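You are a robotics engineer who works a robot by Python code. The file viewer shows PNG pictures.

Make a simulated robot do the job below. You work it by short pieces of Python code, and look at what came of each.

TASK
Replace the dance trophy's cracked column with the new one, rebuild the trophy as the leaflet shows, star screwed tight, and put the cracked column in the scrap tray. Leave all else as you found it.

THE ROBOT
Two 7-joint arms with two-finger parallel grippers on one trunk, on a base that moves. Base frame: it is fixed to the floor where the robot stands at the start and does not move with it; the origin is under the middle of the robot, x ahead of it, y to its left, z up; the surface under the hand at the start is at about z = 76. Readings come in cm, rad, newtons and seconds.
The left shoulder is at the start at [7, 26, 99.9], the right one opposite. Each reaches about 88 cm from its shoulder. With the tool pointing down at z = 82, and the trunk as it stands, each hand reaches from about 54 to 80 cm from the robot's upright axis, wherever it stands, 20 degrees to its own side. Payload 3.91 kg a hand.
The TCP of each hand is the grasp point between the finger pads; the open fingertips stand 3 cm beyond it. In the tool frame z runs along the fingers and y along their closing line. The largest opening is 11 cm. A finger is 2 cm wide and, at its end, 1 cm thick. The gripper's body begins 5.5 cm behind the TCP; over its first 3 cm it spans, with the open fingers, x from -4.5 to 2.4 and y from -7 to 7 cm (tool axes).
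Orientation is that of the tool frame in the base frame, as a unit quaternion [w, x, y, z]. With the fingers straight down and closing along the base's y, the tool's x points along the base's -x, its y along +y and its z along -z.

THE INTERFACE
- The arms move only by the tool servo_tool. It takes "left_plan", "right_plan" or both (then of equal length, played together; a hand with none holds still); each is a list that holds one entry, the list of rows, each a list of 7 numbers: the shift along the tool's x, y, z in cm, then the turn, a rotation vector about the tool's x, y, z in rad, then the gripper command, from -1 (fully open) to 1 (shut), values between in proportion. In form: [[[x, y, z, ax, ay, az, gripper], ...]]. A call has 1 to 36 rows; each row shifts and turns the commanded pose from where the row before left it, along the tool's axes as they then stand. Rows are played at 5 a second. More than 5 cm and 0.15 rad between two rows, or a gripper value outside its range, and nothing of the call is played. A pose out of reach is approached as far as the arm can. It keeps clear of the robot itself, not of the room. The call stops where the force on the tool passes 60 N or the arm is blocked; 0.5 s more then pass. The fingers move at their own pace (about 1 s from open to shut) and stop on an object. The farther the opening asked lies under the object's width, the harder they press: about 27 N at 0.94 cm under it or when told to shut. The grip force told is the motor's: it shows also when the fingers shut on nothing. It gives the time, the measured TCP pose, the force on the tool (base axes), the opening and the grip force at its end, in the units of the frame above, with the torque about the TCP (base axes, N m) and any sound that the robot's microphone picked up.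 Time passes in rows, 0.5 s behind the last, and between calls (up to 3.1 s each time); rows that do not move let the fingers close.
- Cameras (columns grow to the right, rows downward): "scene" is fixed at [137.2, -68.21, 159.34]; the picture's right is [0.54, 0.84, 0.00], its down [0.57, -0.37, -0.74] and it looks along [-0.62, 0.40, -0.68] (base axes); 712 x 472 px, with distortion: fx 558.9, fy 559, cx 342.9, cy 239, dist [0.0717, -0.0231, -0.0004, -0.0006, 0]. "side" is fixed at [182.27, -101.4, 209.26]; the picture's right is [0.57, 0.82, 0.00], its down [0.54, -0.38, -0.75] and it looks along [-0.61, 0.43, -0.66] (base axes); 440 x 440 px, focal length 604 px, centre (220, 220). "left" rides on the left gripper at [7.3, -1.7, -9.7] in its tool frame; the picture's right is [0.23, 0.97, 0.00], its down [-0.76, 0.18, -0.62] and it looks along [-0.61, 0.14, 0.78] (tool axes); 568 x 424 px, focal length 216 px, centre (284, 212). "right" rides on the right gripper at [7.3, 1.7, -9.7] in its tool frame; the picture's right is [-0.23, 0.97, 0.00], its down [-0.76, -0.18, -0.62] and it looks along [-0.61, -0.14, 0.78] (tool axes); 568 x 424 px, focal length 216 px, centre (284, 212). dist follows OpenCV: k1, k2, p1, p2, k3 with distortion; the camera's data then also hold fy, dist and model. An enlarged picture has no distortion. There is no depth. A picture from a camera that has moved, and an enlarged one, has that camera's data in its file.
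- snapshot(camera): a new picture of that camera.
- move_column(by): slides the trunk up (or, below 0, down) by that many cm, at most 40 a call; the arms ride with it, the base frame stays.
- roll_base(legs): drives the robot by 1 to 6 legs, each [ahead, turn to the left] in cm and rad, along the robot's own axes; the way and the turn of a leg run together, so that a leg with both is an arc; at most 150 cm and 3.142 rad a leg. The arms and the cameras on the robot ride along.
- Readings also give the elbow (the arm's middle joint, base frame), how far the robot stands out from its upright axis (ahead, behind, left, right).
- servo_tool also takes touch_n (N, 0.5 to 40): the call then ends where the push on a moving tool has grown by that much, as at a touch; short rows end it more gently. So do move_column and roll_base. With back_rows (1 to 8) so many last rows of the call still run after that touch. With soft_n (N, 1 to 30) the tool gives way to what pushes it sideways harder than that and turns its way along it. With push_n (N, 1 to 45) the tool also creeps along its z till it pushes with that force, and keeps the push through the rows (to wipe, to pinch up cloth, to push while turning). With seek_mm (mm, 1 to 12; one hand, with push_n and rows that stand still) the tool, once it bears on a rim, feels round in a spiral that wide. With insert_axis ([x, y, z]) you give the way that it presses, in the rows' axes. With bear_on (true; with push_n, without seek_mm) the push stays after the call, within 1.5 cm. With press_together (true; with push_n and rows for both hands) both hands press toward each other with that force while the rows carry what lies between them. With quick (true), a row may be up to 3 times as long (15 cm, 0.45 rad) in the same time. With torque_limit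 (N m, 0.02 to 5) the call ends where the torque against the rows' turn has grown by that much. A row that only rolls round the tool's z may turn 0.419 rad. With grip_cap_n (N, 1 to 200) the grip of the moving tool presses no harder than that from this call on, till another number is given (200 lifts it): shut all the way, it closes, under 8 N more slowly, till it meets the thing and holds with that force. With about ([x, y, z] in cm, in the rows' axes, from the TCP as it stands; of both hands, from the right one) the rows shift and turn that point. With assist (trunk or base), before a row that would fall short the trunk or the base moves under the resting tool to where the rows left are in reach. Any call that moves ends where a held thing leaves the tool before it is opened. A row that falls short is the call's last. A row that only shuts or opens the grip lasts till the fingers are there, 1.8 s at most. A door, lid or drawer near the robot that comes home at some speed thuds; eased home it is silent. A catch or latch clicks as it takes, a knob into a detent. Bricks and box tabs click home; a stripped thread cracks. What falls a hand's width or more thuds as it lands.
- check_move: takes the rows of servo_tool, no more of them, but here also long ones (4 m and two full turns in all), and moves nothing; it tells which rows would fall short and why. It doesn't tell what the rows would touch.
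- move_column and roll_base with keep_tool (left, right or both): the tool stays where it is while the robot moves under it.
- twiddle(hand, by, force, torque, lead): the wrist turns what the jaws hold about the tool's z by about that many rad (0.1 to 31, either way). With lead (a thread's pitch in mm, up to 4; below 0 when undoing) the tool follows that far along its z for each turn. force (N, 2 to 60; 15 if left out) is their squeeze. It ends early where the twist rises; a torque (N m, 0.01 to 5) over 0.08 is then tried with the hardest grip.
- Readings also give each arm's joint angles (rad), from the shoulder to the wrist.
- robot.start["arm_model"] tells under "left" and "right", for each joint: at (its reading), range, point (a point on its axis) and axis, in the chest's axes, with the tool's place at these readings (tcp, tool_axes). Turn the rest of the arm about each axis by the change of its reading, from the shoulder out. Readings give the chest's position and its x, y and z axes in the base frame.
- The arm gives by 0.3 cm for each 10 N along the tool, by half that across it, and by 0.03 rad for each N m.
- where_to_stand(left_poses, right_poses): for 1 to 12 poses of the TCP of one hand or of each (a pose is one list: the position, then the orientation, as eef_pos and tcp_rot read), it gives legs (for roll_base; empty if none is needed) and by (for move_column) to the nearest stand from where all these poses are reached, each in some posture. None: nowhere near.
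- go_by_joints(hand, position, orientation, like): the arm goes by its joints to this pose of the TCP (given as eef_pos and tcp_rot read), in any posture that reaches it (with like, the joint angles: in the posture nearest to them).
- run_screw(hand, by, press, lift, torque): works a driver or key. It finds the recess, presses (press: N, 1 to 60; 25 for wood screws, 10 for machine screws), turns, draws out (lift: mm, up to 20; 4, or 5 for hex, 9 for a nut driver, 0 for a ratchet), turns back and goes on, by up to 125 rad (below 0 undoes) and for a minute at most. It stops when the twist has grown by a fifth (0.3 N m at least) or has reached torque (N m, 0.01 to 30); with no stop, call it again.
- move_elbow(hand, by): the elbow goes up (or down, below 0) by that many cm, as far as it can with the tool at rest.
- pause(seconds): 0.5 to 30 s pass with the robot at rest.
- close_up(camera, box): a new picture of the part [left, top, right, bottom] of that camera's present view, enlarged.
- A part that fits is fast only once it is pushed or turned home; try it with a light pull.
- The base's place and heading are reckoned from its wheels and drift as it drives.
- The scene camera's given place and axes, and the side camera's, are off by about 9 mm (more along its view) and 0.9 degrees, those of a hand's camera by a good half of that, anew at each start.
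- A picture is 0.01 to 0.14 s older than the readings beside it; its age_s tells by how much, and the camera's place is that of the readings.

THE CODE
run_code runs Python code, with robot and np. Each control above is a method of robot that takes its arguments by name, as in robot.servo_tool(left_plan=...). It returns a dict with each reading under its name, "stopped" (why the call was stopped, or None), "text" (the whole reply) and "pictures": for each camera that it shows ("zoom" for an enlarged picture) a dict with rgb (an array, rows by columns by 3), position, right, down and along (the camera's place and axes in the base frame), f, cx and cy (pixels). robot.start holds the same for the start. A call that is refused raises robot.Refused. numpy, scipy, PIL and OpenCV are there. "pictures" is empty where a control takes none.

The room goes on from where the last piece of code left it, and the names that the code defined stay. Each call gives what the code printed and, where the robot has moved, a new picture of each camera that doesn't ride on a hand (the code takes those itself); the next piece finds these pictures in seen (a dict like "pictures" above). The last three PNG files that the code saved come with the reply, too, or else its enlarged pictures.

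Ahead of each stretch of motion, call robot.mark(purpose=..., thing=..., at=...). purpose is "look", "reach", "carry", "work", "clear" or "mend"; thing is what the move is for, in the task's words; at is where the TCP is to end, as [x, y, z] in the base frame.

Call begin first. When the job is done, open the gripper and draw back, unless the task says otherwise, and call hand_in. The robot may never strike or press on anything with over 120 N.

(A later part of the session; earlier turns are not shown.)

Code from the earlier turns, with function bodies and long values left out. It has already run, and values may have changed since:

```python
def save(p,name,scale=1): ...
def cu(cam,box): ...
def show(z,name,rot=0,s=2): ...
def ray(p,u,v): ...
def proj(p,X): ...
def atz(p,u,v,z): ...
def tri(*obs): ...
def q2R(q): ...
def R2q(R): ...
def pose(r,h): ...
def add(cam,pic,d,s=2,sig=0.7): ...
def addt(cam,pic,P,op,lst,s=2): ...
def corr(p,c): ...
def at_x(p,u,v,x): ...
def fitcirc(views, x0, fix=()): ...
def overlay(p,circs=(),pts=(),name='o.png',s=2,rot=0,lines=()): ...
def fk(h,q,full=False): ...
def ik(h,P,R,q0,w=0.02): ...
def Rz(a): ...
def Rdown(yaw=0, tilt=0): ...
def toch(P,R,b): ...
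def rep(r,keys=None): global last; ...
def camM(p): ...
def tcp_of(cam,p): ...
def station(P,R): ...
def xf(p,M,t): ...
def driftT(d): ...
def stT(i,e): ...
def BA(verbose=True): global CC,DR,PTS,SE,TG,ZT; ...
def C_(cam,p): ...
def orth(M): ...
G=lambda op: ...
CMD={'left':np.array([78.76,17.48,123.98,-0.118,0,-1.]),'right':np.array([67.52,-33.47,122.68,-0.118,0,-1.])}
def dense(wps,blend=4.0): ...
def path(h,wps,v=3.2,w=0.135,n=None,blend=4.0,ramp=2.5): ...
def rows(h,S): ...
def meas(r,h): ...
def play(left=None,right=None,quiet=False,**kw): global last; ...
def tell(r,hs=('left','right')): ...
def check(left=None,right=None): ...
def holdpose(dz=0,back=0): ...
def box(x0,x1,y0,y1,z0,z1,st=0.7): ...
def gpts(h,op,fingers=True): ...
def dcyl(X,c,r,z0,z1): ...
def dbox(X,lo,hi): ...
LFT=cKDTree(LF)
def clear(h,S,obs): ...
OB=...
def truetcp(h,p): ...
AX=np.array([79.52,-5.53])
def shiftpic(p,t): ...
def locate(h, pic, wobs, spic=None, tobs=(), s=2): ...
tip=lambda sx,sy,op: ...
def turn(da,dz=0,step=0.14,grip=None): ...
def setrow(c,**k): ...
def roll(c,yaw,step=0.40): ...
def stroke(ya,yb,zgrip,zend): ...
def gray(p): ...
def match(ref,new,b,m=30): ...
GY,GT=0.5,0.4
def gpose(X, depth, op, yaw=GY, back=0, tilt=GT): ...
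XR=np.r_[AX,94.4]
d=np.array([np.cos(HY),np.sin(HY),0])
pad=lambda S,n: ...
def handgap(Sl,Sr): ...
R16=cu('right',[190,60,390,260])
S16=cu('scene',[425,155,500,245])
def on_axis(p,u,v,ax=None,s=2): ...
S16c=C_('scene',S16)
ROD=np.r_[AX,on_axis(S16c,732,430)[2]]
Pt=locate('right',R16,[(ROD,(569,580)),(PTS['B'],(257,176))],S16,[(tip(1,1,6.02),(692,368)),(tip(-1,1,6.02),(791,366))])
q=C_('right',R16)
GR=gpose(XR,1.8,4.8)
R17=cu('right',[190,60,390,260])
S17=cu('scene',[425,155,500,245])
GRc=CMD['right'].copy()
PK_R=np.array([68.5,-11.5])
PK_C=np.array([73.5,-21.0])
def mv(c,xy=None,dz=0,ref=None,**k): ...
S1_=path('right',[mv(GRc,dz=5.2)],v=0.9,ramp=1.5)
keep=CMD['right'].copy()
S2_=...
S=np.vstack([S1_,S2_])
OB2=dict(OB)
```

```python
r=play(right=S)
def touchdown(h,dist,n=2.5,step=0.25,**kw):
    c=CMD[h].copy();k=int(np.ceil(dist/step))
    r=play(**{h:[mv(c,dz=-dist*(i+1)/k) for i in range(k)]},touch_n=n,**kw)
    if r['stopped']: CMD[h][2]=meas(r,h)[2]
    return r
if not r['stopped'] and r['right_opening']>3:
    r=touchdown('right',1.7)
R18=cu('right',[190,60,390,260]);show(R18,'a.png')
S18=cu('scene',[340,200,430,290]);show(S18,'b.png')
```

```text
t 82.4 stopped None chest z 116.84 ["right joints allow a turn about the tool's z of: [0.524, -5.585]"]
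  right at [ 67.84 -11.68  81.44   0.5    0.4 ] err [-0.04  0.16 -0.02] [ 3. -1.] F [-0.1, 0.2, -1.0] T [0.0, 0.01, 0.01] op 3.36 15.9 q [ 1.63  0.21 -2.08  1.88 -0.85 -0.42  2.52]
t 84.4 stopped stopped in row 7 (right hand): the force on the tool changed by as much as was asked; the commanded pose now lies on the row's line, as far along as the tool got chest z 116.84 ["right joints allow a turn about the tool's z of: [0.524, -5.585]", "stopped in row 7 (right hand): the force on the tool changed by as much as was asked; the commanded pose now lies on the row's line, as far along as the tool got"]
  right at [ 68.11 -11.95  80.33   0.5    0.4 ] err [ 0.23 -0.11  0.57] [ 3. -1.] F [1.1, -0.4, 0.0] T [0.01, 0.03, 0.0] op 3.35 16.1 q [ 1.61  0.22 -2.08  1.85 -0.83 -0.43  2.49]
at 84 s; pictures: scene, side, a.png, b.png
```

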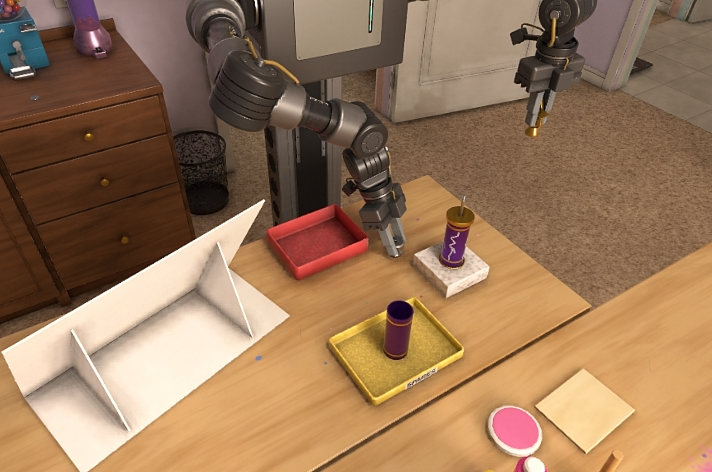

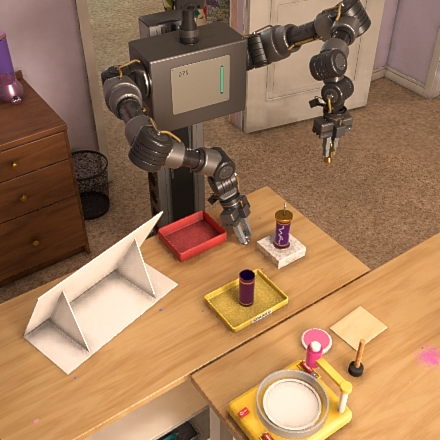

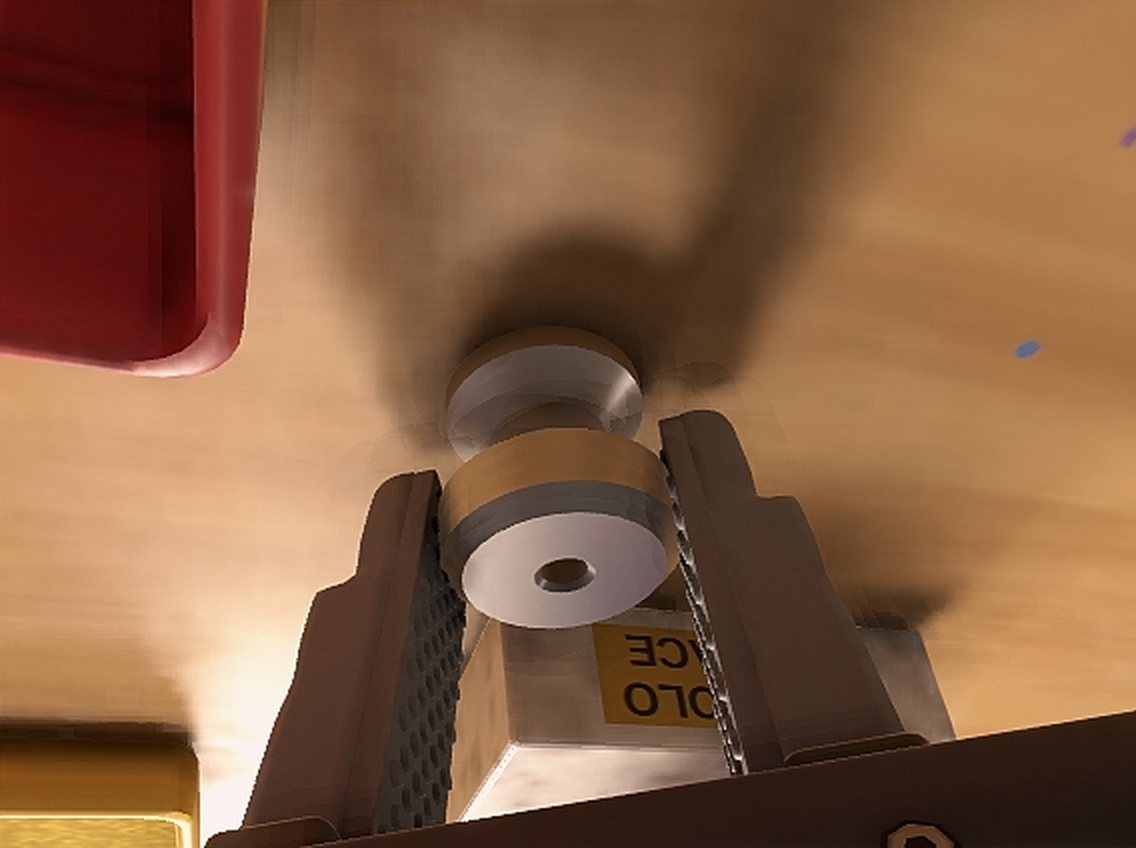

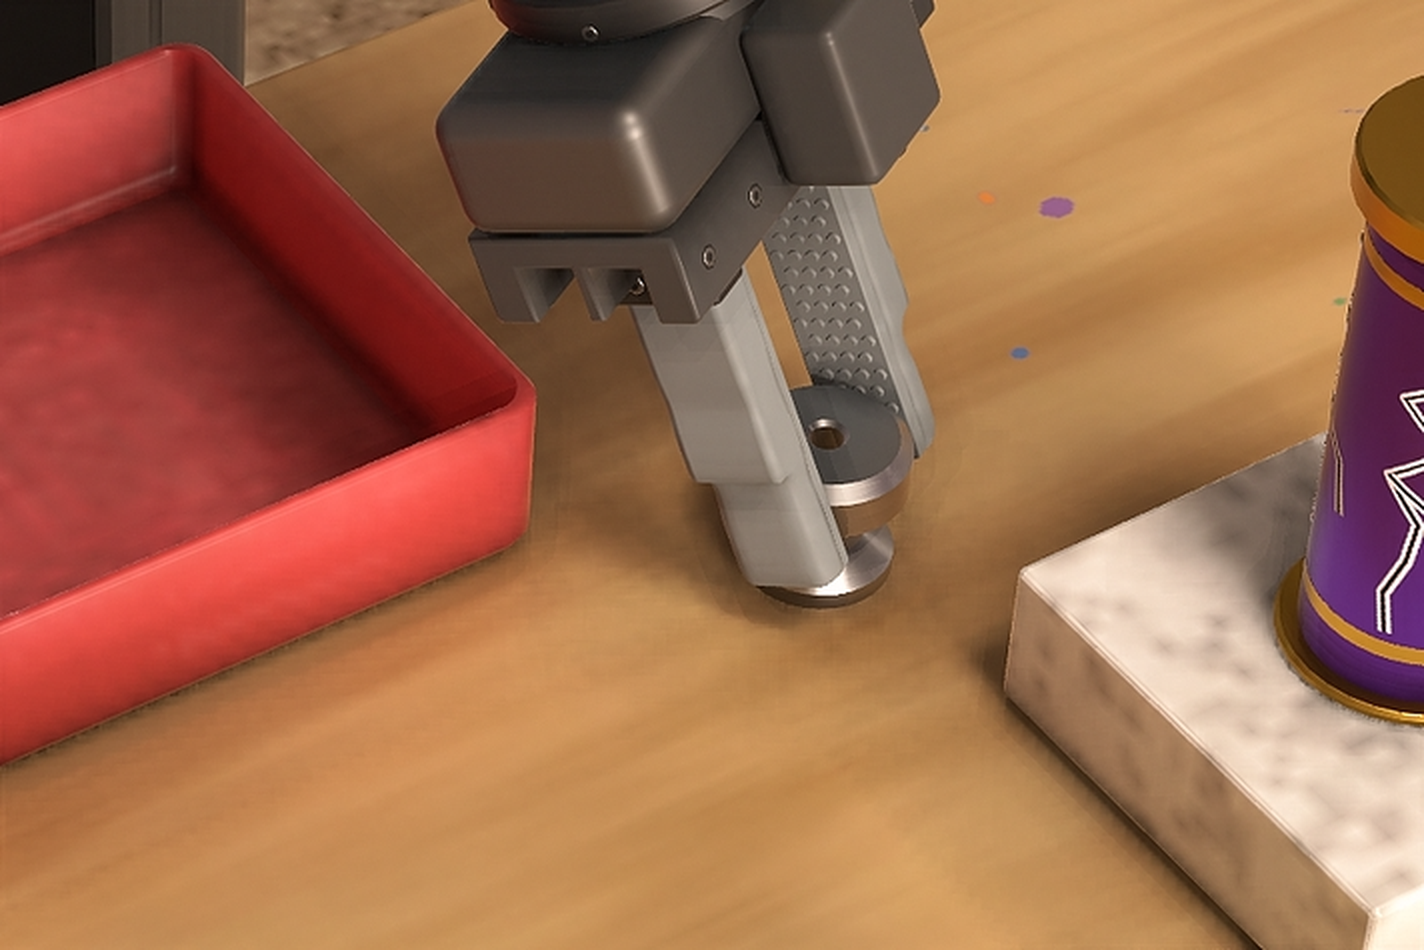

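```python
RISER_SET=CMD['right'].copy();print(RISER_SET,tcp_of('right',R18)[0])
XC=np.r_[AX,91.36]
c=setrow(CMD['right'],g=G(5.4))
robot.mark(purpose='clear',thing='the silver riser',at=[float(x) for x in mv(c,dz=4)[:3]])
r=play(right=[c],quiet=True)
pre=gpose(XC,2.55,7.0,back=2.2)
S=path('right',[mv(c,dz=5,g=G(6.2)),np.r_[pre[:3]-4*d+[0,0,2.0],GY,GT,G(7)],pre],v=2.8,blend=[3,3])
OB2['riserT']=(PK_R,1.8,76,79.5);a=clear('right',S,OB2)
robot.mark(purpose='reach',thing='the gold cap',at=[float(x) for x in pre[:3]])
if min(v[0] for v in a.values())>0.6:
    r=play(right=S)
    R19=cu('right',[190,60,390,260]);show(R19,'a.png')
    S19=cu('scene',[425,155,500,245]);show(S19,'b.png')
    S19b=cu('scene',[340,200,430,290]);show(S19b,'c.png',0,1.5)
```

```text
[ 67.88 -11.84  80.33   0.5    0.4    1.  ] [ 68.2  -11.89  80.36]
right {'col': (2.17, 10), 'cap': (1.4, 10), 'star': (3.2, 10), 'base': (3.72, 0), 'scrap': (3.73, 0), 'new': (17.87, 10), 'riserT': (0.96, 0), 'leaf': (20.93, 0), 'table': (2.04, 0)}
t 87.8 stopped None chest z 116.86 ["right joints allow a turn about the tool's z of: [0.698, -5.76]"]
  right at [77.93 -6.66 95.76  0.5   0.4 ] err [ 0.03 -0.24  0.02] [ 4. -2.] F [0.3, 0.0, 0.5] T [-0.03, 0.01, 0.01] op 6.94 0.0 q [ 1.86  0.07 -1.94  1.51 -0.97  0.01  2.44]
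at 88 s; pictures: scene, side, a.png, b.png, c.png
```

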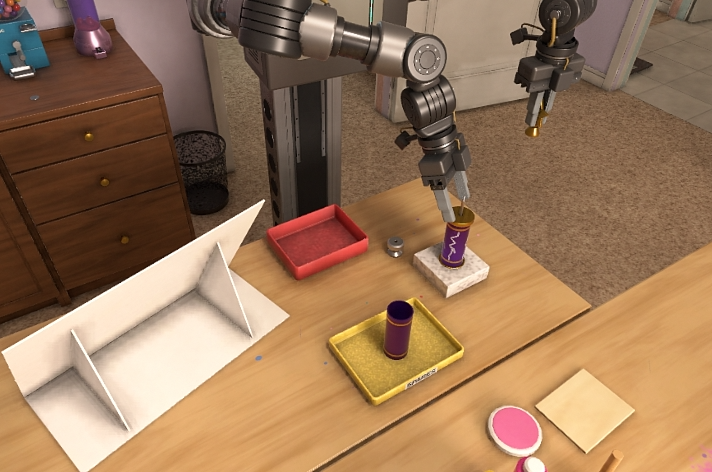

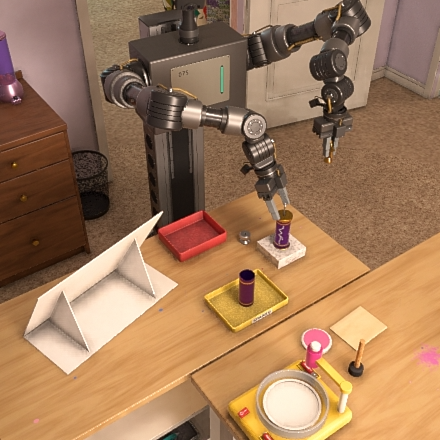

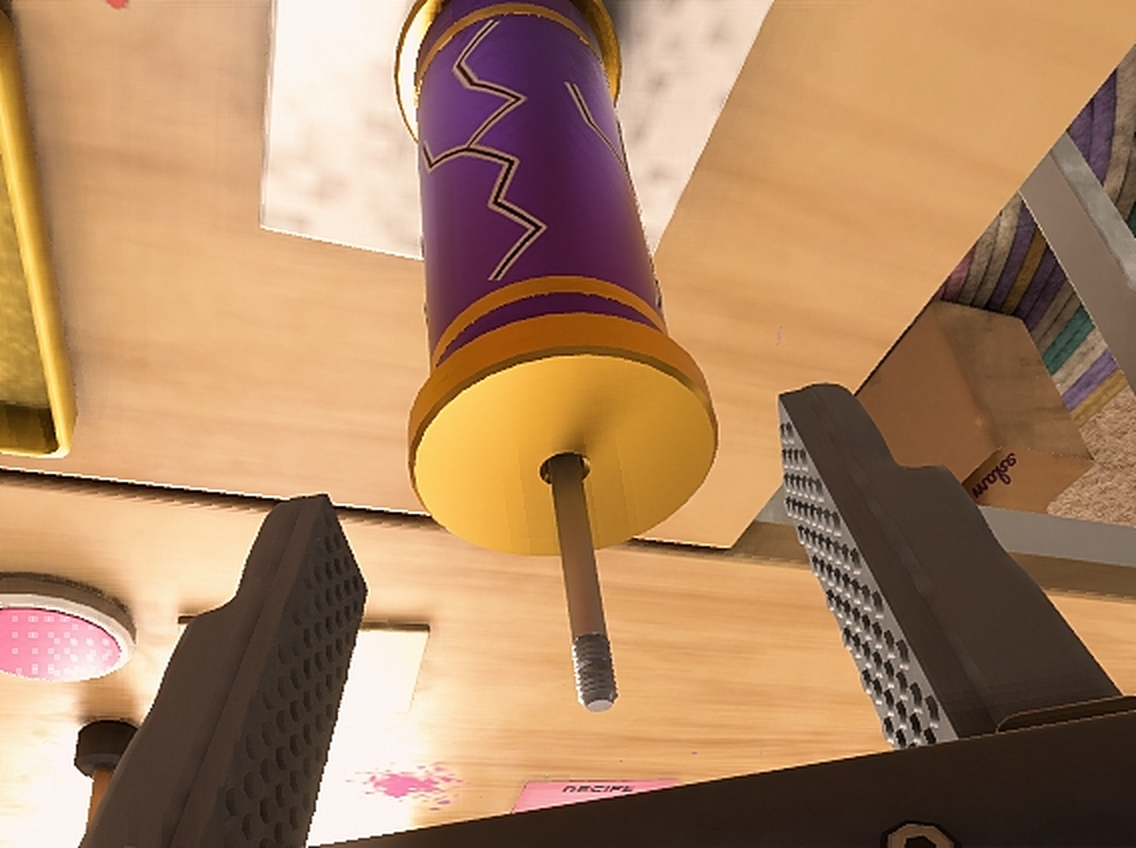

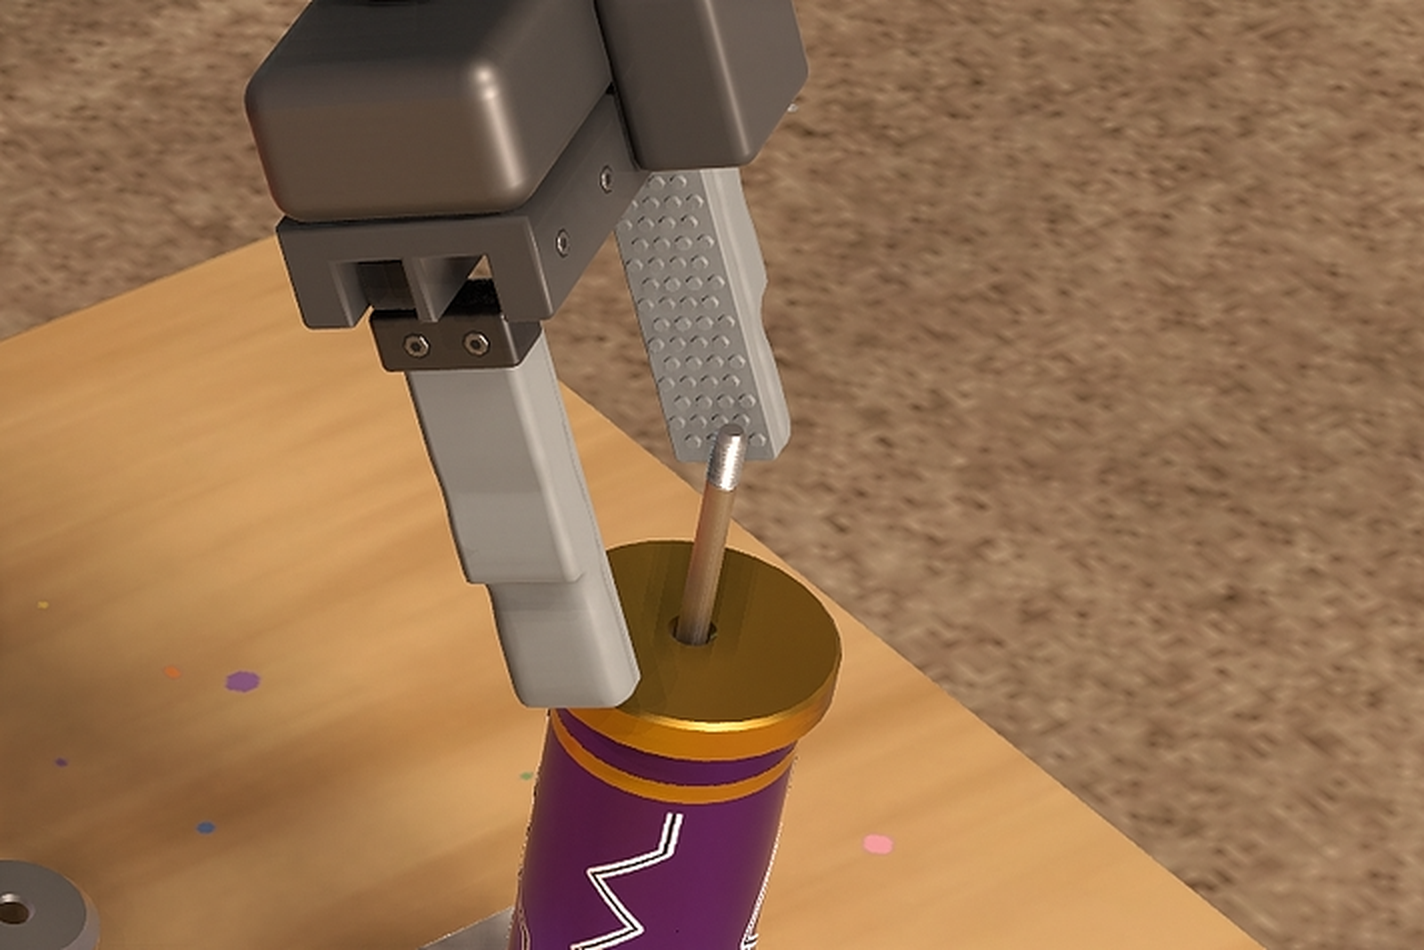

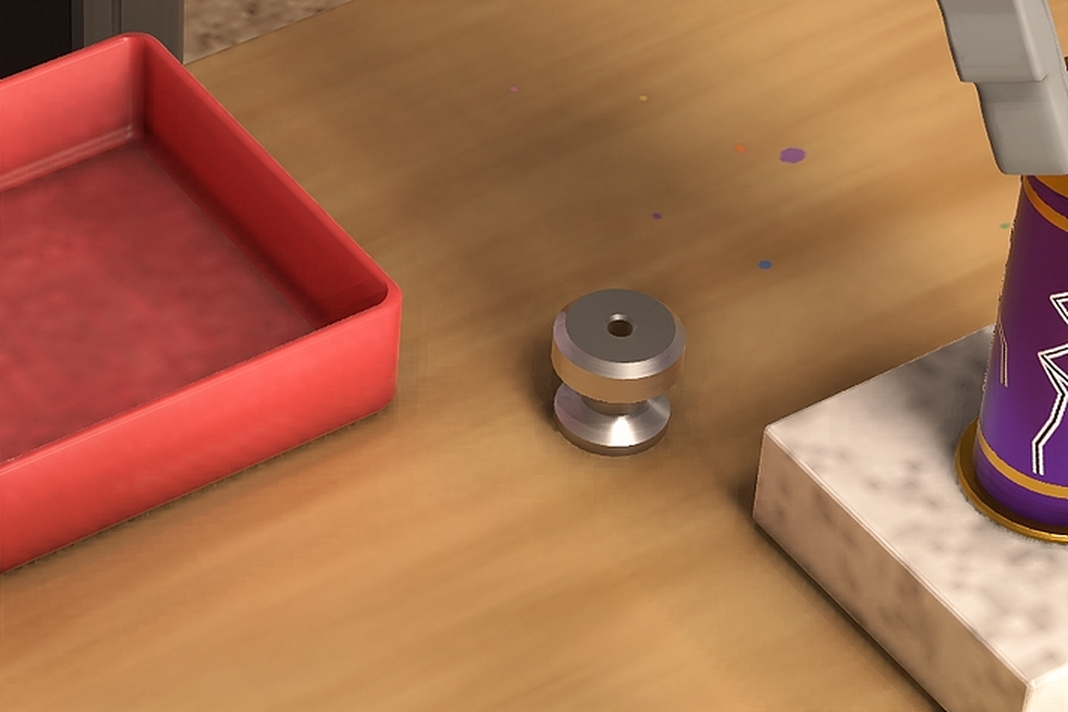

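```python
Pt=locate('right',R19,[(ROD,(599,705)),(PTS['B'],(262,228)),(np.r_[AX,91.73],(565,469))],S19,[(tip(1,1,6.98),(677,460)),(tip(-1,1,6.98),(775,459))]);print(Pt,CMD['right'][:3])
CMD['right'][:3]=Pt
GC=gpose(XC,2.55,6.3)
robot.mark(purpose='reach',thing='the gold cap',at=[float(x) for x in GC[:3]])
S=list(path('right',[GC],v=0.9));S+=[setrow(GC,g=1.)]*3
r=play(right=S)
R20=cu('right',[190,60,390,260]);show(R20,'a.png')
S20=cu('scene',[425,155,500,245]);show(S20,'b.png')
```

```text
res [ 0.3  0.4 -0.5 -0.5  0.  -0.1  0.2  0.1 -0.2 -0.3 -0.4 -0.3  0.3 -0.2  0.2 -0.1]
[77.85 -6.59 95.74] [77.9  -6.42 95.74]
t 90.8 stopped None chest z 116.86 ["right joints allow a turn about the tool's z of: [0.698, -5.76]"]
  right at [78.8  -5.84 93.82  0.51  0.4 ] err [0.15 0.17 0.11] [ 6. -4.] F [0.8, 0.7, -0.2] T [0.02, -0.01, 0.05] op 5.32 15.0 q [ 1.82  0.04 -1.95  1.45 -0.95  0.    2.41]
at 91 s; pictures: scene, side, a.png, b.png
```

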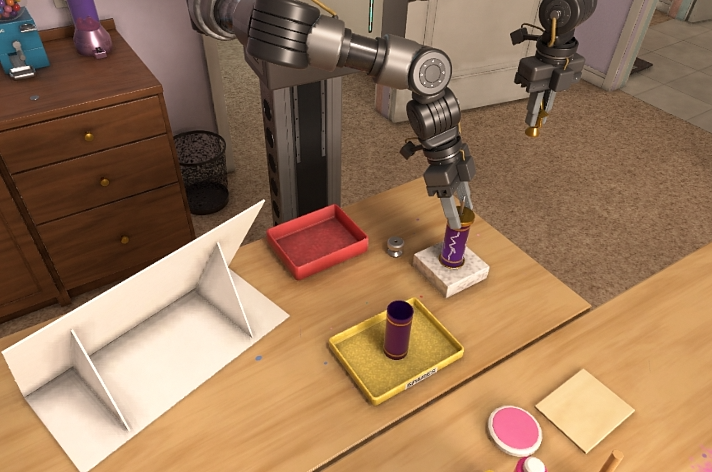

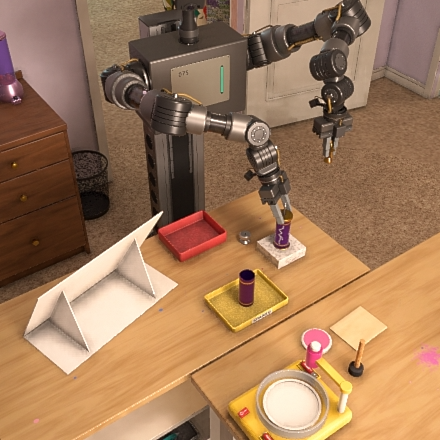

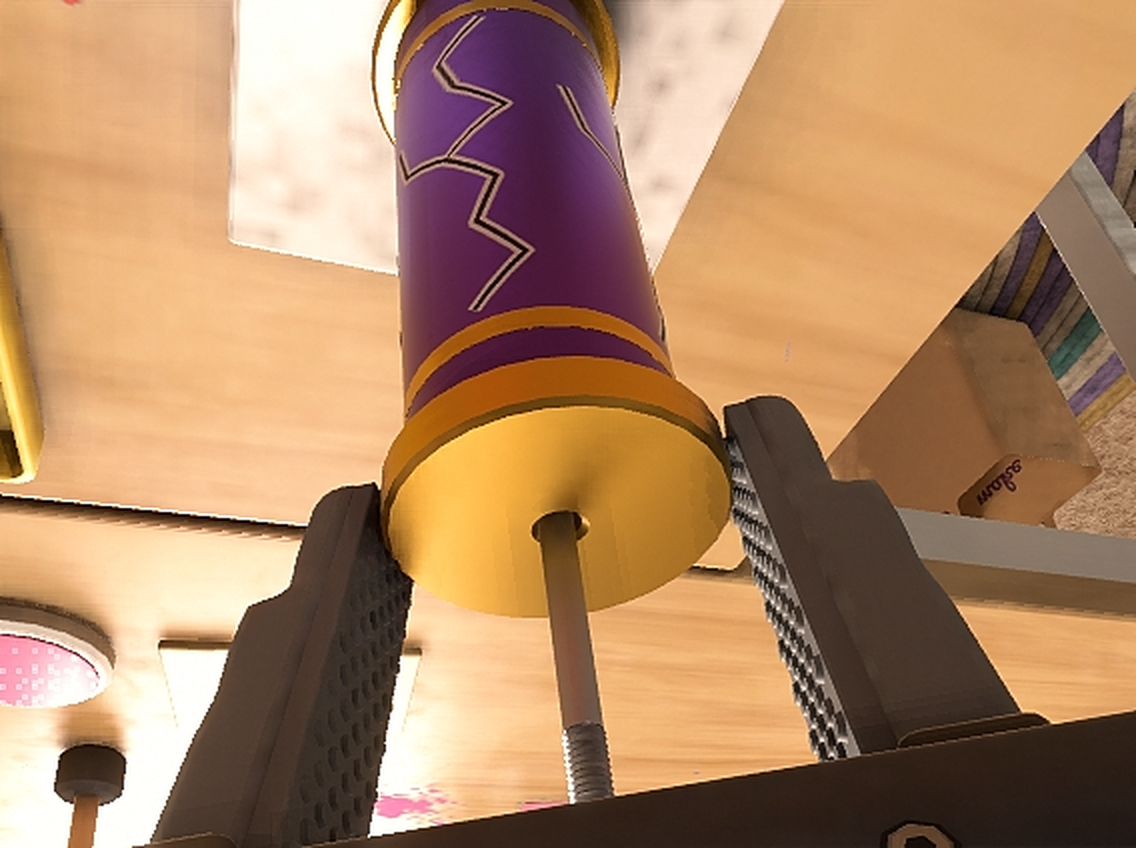

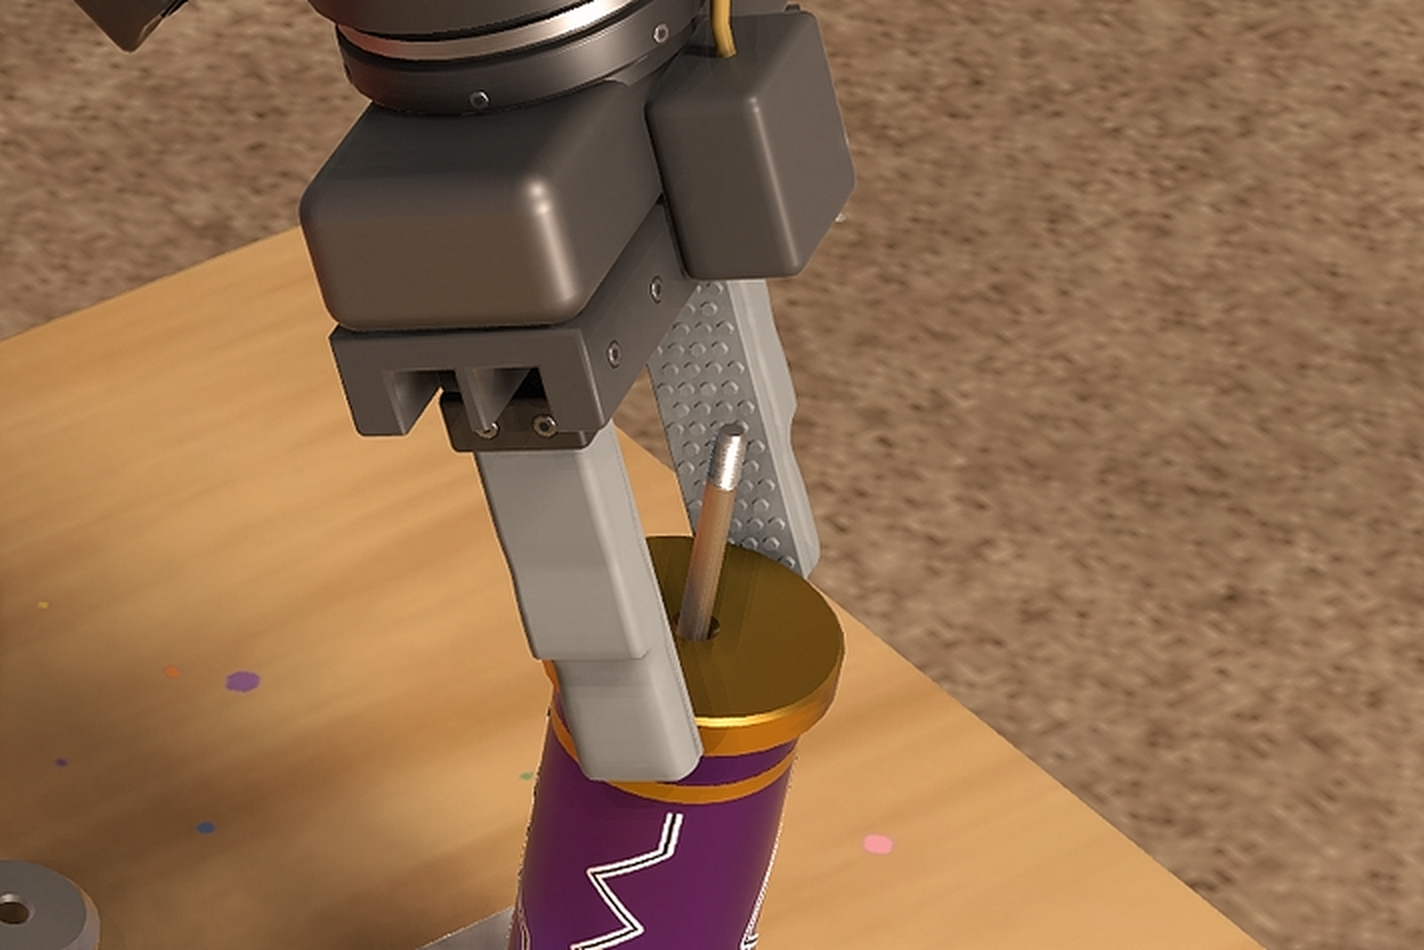

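```python
GCc=CMD['right'].copy()
def chain(h,*segs):
    keep=CMD[h].copy();out=[]
    for wps,kw in segs:
        S=path(h,wps,**kw);out.append(S);CMD[h]=S[-1].copy()
    CMD[h]=keep;return np.vstack(out)
def vpath(h,wps,vfun,w=0.135,blend=4.0,ramp=2.0):
    # one flowing path whose speed (cm a row) depends on the place
    D=dense([CMD[h]]+list(wps),blend);d_=np.diff(D,axis=0)
    v=np.array([vfun(x) for x in (D[1:]+D[:-1])/2])
    c=np.maximum(np.maximum(np.linalg.norm(d_[:,:3],axis=1)/v,np.linalg.norm(d_[:,3:5],axis=1)/w),1e-9)
    s=np.r_[0,np.cumsum(c)]
    prof=lambda N:np.minimum(1,np.minimum(np.arange(N)+.75,N-np.arange(N)-.25)/ramp)
    N=1
    while prof(N).sum()<s[-1]:N+=1
    u=np.cumsum(prof(N));u=u/u[-1]*s[-1]
    return np.array([np.interp(u,s,D[:,k]) for k in range(6)]).T
offrod=lambda g0,v0=1.0:(lambda x:min(2.8,v0+0.6*np.hypot(*(x[:2]-g0[:2]))))
S=vpath('right',[mv(GCc,dz=8.3),mv(GCc,AX+0.7*(PK_C-AX),7.0),mv(GCc,PK_C,-3),mv(GCc,PK_C,-13.0)],offrod(GCc),blend=[1.0,4,4])
print([ (round(float(np.hypot(*(s[:2]-GCc[:2]))),1),round(float(s[2]-GCc[2]+90.2),1)) for s in S])
Sx_=S.copy();Sx_[:,5]=G(5.4);OB2.pop('cap');a=clear('right',Sx_,OB2)
robot.mark(purpose='carry',thing='the gold cap',at=[float(x) for x in mv(GCc,PK_C,-14.3)[:3]])
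if min(v[0] for v in a.values())>0.3:
    r=play(right=S)
    R21=cu('right',[190,60,390,260]);show(R21,'a.png')
    S21=cu('scene',[350,230,440,310]);show(S21,'b.png')
    S21b=cu('scene',[425,175,500,275]);show(S21b,'c.png',0,1.5)
```

```text
[(0.0, 90.6), (0.0, 91.4), (0.0, 92.4), (0.0, 93.4), (0.0, 94.3), (0.0, 95.3), (0.0, 96.3), (0.0, 97.3), (0.2, 98.2), (1.6, 98.3), (4.1, 98.0), (6.8, 97.7), (9.5, 97.2), (11.8, 95.8), (13.4, 93.6), (14.6, 91.2), (15.7, 88.7), (16.4, 86.0), (16.6, 83.3), (16.6, 80.6), (16.6, 78.2), (16.6, 77.2)]
right {'col': (0.4, 0), 'star': (2.4, 0), 'base': (6.36, 20), 'scrap': (4.56, 21), 'new': (11.58, 17), 'riserT': (4.75, 21), 'leaf': (10.21, 21), 'table': (1.66, 21)}
t 95.9 stopped None chest z 117.06 ["right joints allow a turn about the tool's z of: [0.873, -5.411]"]
  right at [ 72.86 -21.59  80.75   0.51   0.4 ] err [ 0.23 -0.11  0.04] [ 6. -4.] F [-0.1, -0.3, 0.6] T [-0.01, 0.0, -0.05] op 5.32 15.0 q [ 1.6   0.45 -2.07  1.75 -0.76 -0.29  2.17]
at 96 s; pictures: scene, side, a.png, b.png, c.png
```

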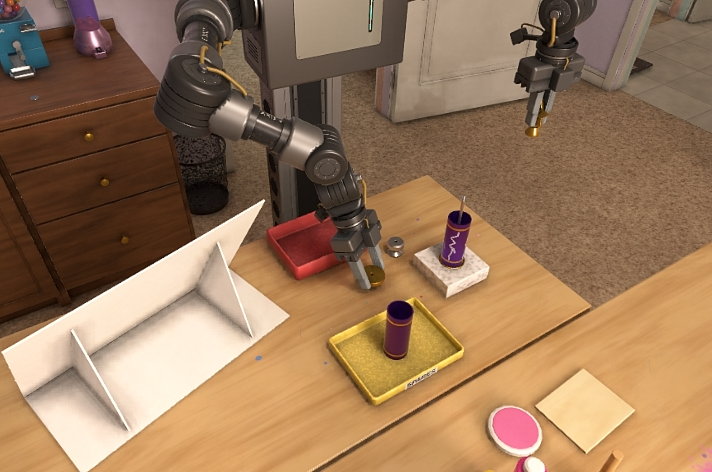

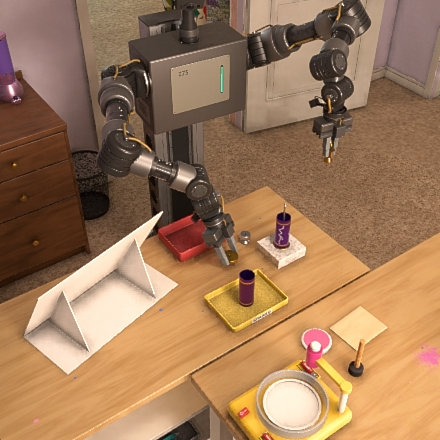

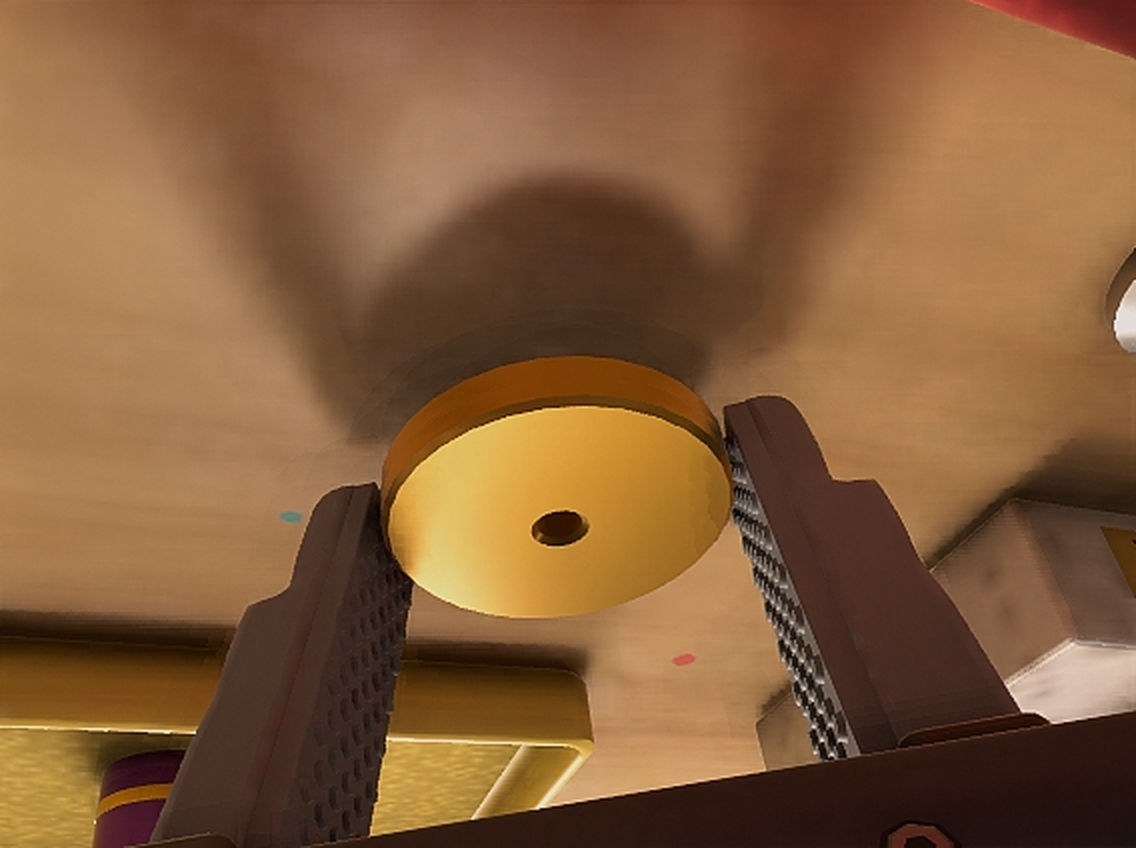

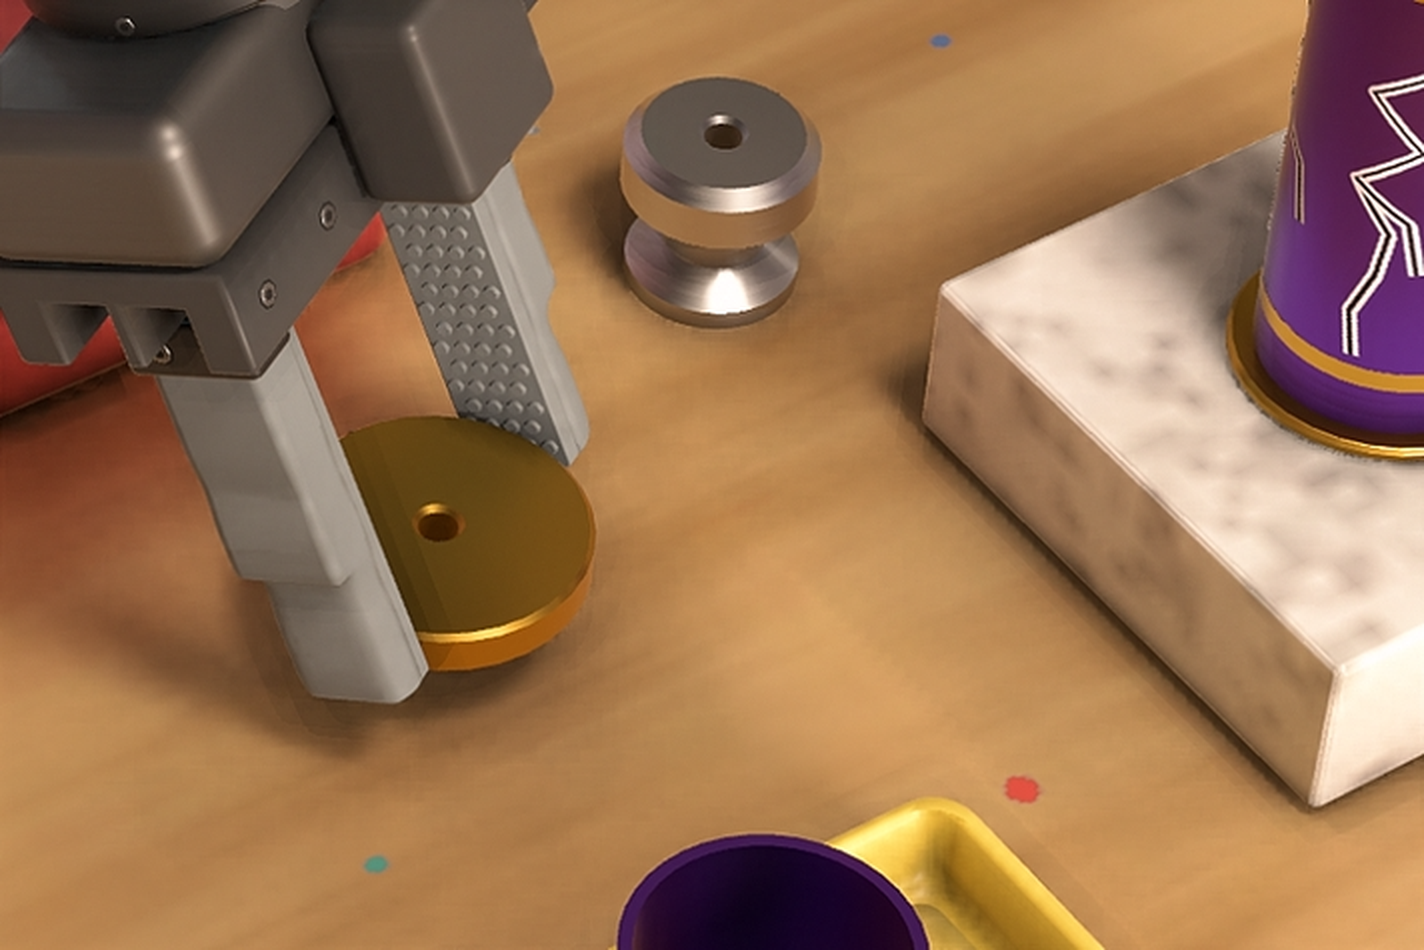

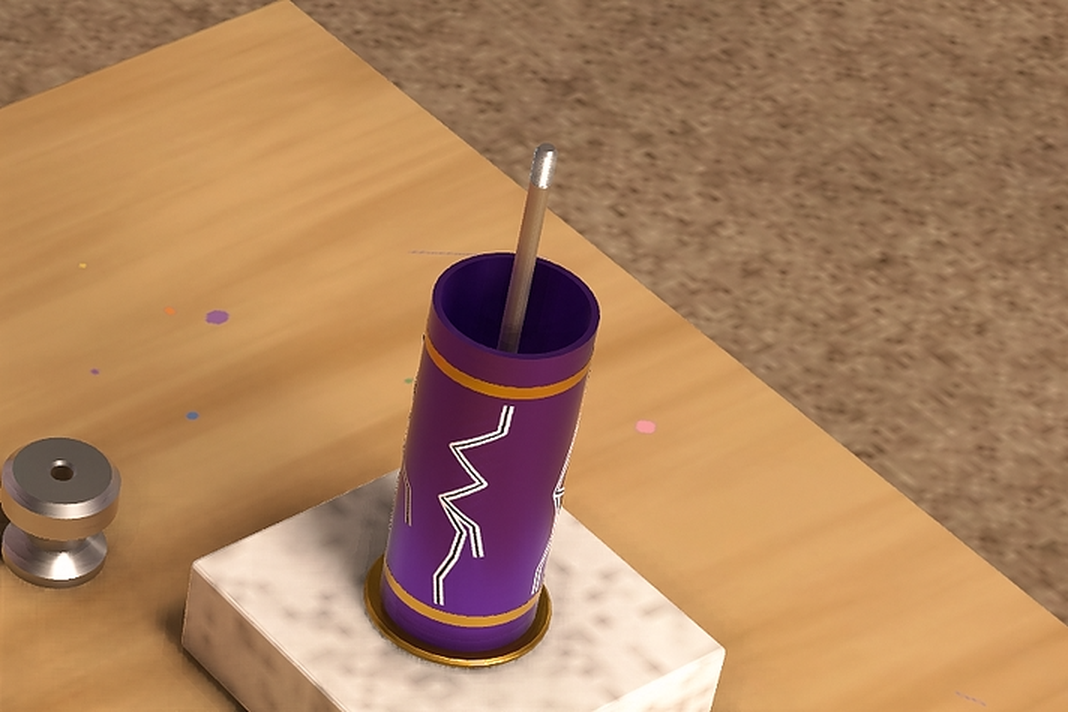

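```python
print('elbow',last['right_elbow'],LFT.query(last['right_elbow'])[0])
r=touchdown('right',2.1);print('descent',GCc[2]-CMD['right'][2],tcp_of('right',R20)[0])
R22=cu('right',[190,60,390,260]);show(R22,'a.png')
S22=cu('scene',[350,230,440,310]);show(S22,'b.png');print(tcp_of('right',R22)[0])
```

```text
elbow [55.28, -45.49, 116.45] 19.70128262804436
t 98.0 stopped stopped in row 8 (right hand): the force on the tool changed by as much as was asked; the commanded pose now lies on the row's line, as far along as the tool got chest z 116.63 ["right joints allow a turn about the tool's z of: [0.873, -5.236]", "stopped in row 8 (right hand): the force on the tool changed by as much as was asked; the commanded pose now lies on the row's line, as far along as the tool got"]
  right at [ 72.95 -21.42  79.21   0.5    0.4 ] err [0.32 0.06 0.6 ] [ 4. -2.] F [-0.3, 0.3, 0.9] T [0.02, 0.0, 0.02] op 5.32 15.0 q [ 1.59  0.43 -2.09  1.73 -0.73 -0.3   2.17]
descent 14.498705534707355 [78.86 -6.04 93.85]
[ 72.92 -21.59  79.39]
at 98 s; pictures: scene, side, a.png, b.png
```

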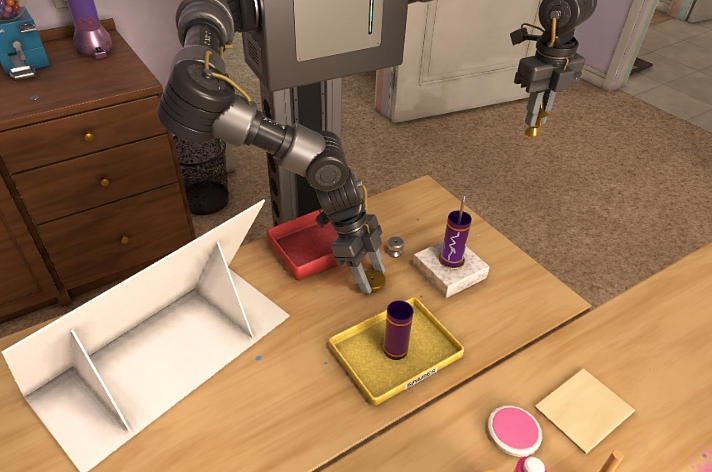

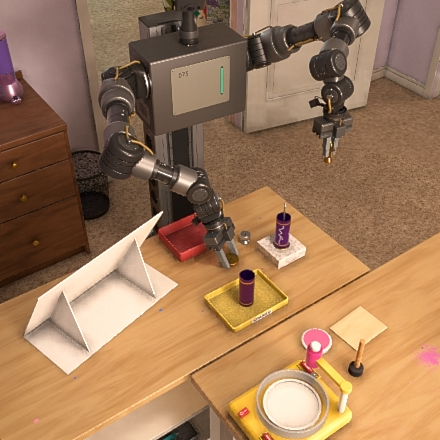

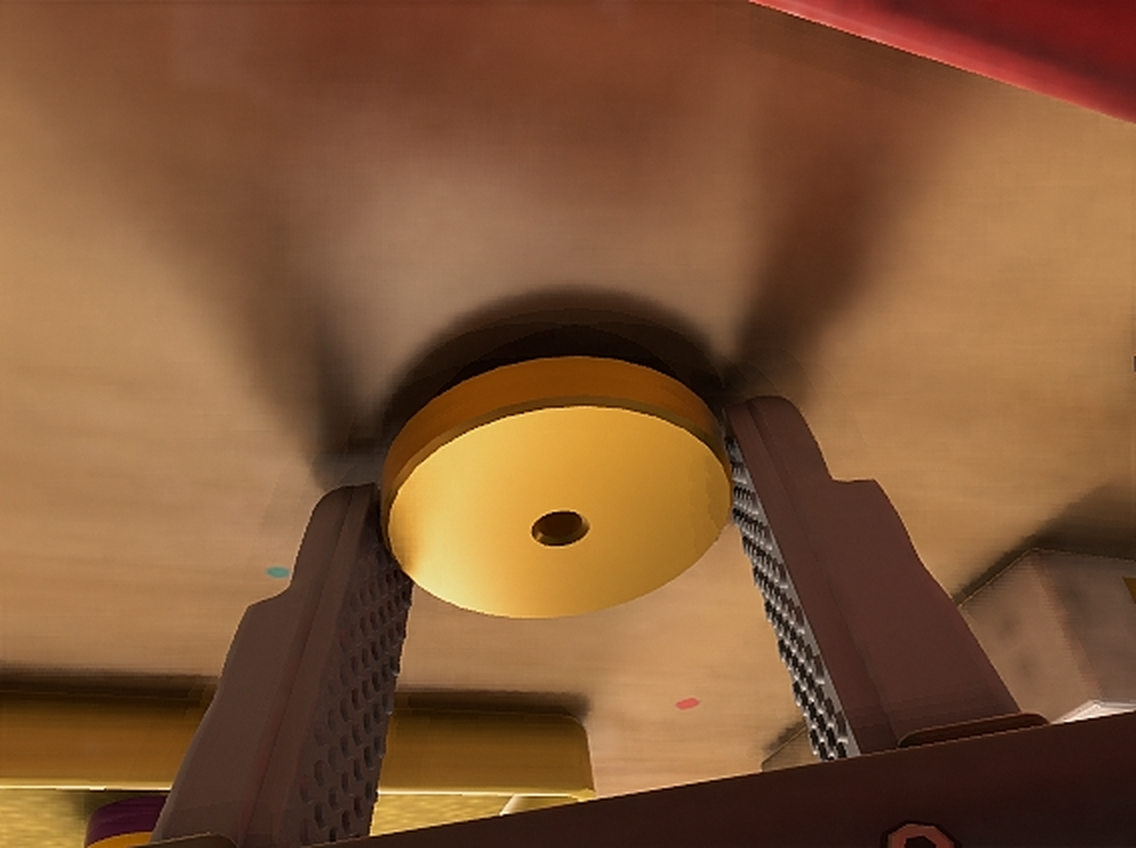

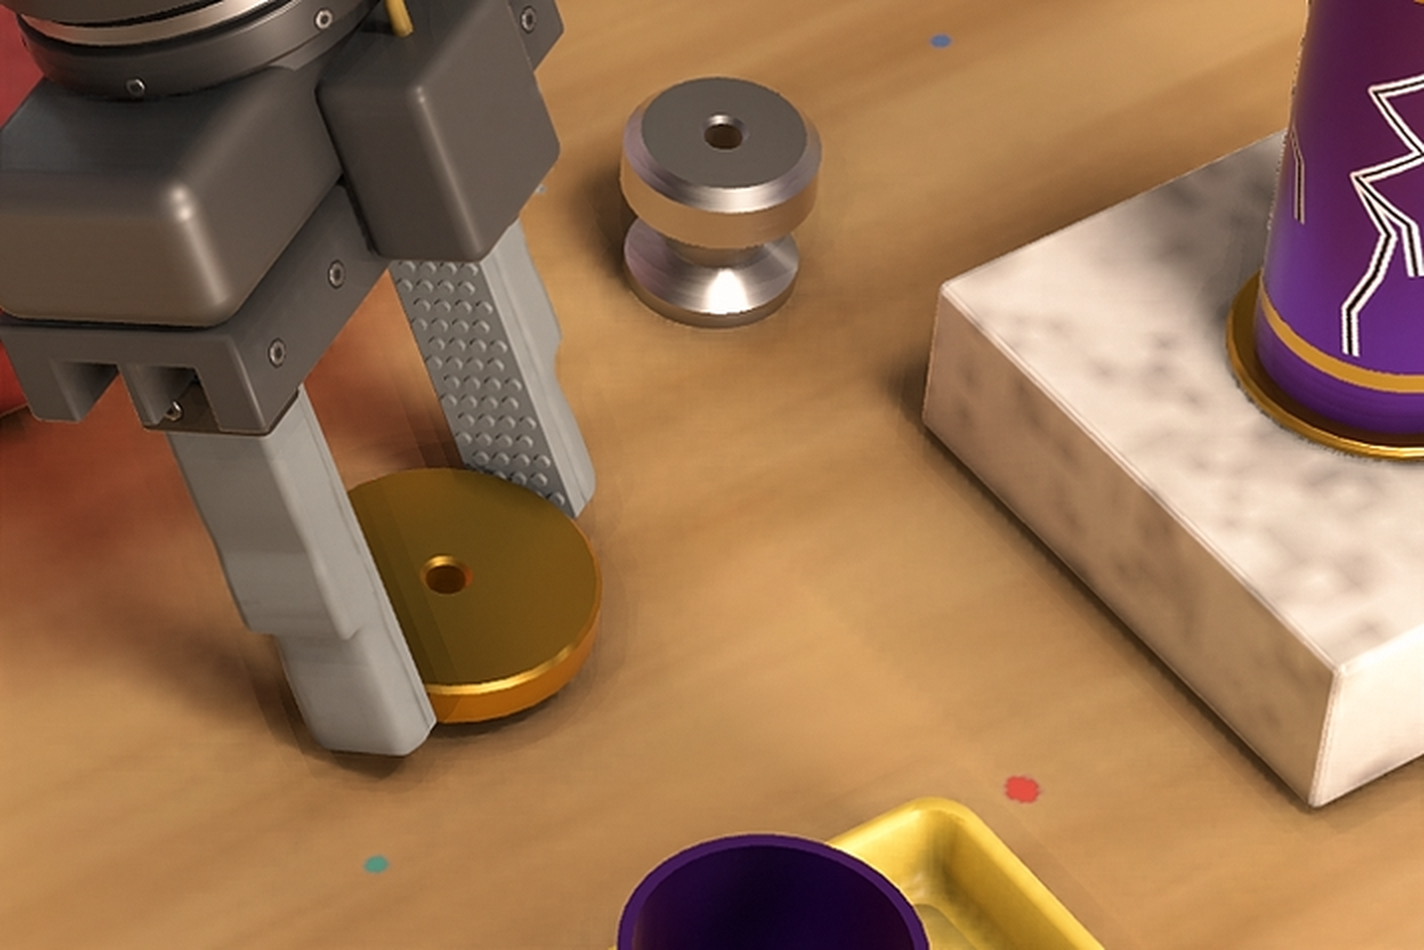

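```python
CMD['right'][:3]+=[0.2,-0.02,0.07];CAP_SET=CMD['right'].copy()
c=setrow(CMD['right'],g=G(6.8))
robot.mark(purpose='clear',thing='the gold cap',at=[float(x) for x in mv(c,dz=4)[:3]])
r=play(right=[c],quiet=True)
XK=np.r_[AX,90.0];GK=gpose(XK,1.5,6.2)
pre=gpose(XK,1.5,6.6,back=3.5)
S=vpath('right',[mv(c,dz=4),np.r_[pre[:3]-3.5*d+[0,0,2.5],GY,GT,G(6.8)],pre,GK],lambda x:min(2.8,0.9+0.35*np.linalg.norm(x[:3]-GK[:3])),blend=[3,3,2])
OB2['capT']=(PK_C+[0.3,-.1],2.7,76,77.3);a=clear('right',S,OB2);print(len(S))
robot.mark(purpose='reach',thing='the cracked column',at=[float(x) for x in GK[:3]])
if min(v[0] for k,v in a.items() if k!='table')>0.6:
    r=play(right=S)
    R23=cu('right',[190,60,390,260]);show(R23,'a.png')
    S23=cu('scene',[425,155,500,245]);show(S23,'b.png')
```

```text
right {'col': (0.78, 13), 'star': (1.01, 13), 'base': (5.25, 2), 'scrap': (4.29, 0), 'new': (10.94, 0), 'riserT': (4.04, 2), 'capT': (0.6, 0), 'leaf': (10.11, 0), 'table': (1.23, 0)}
14
at 99 s; pictures: scene, side
```

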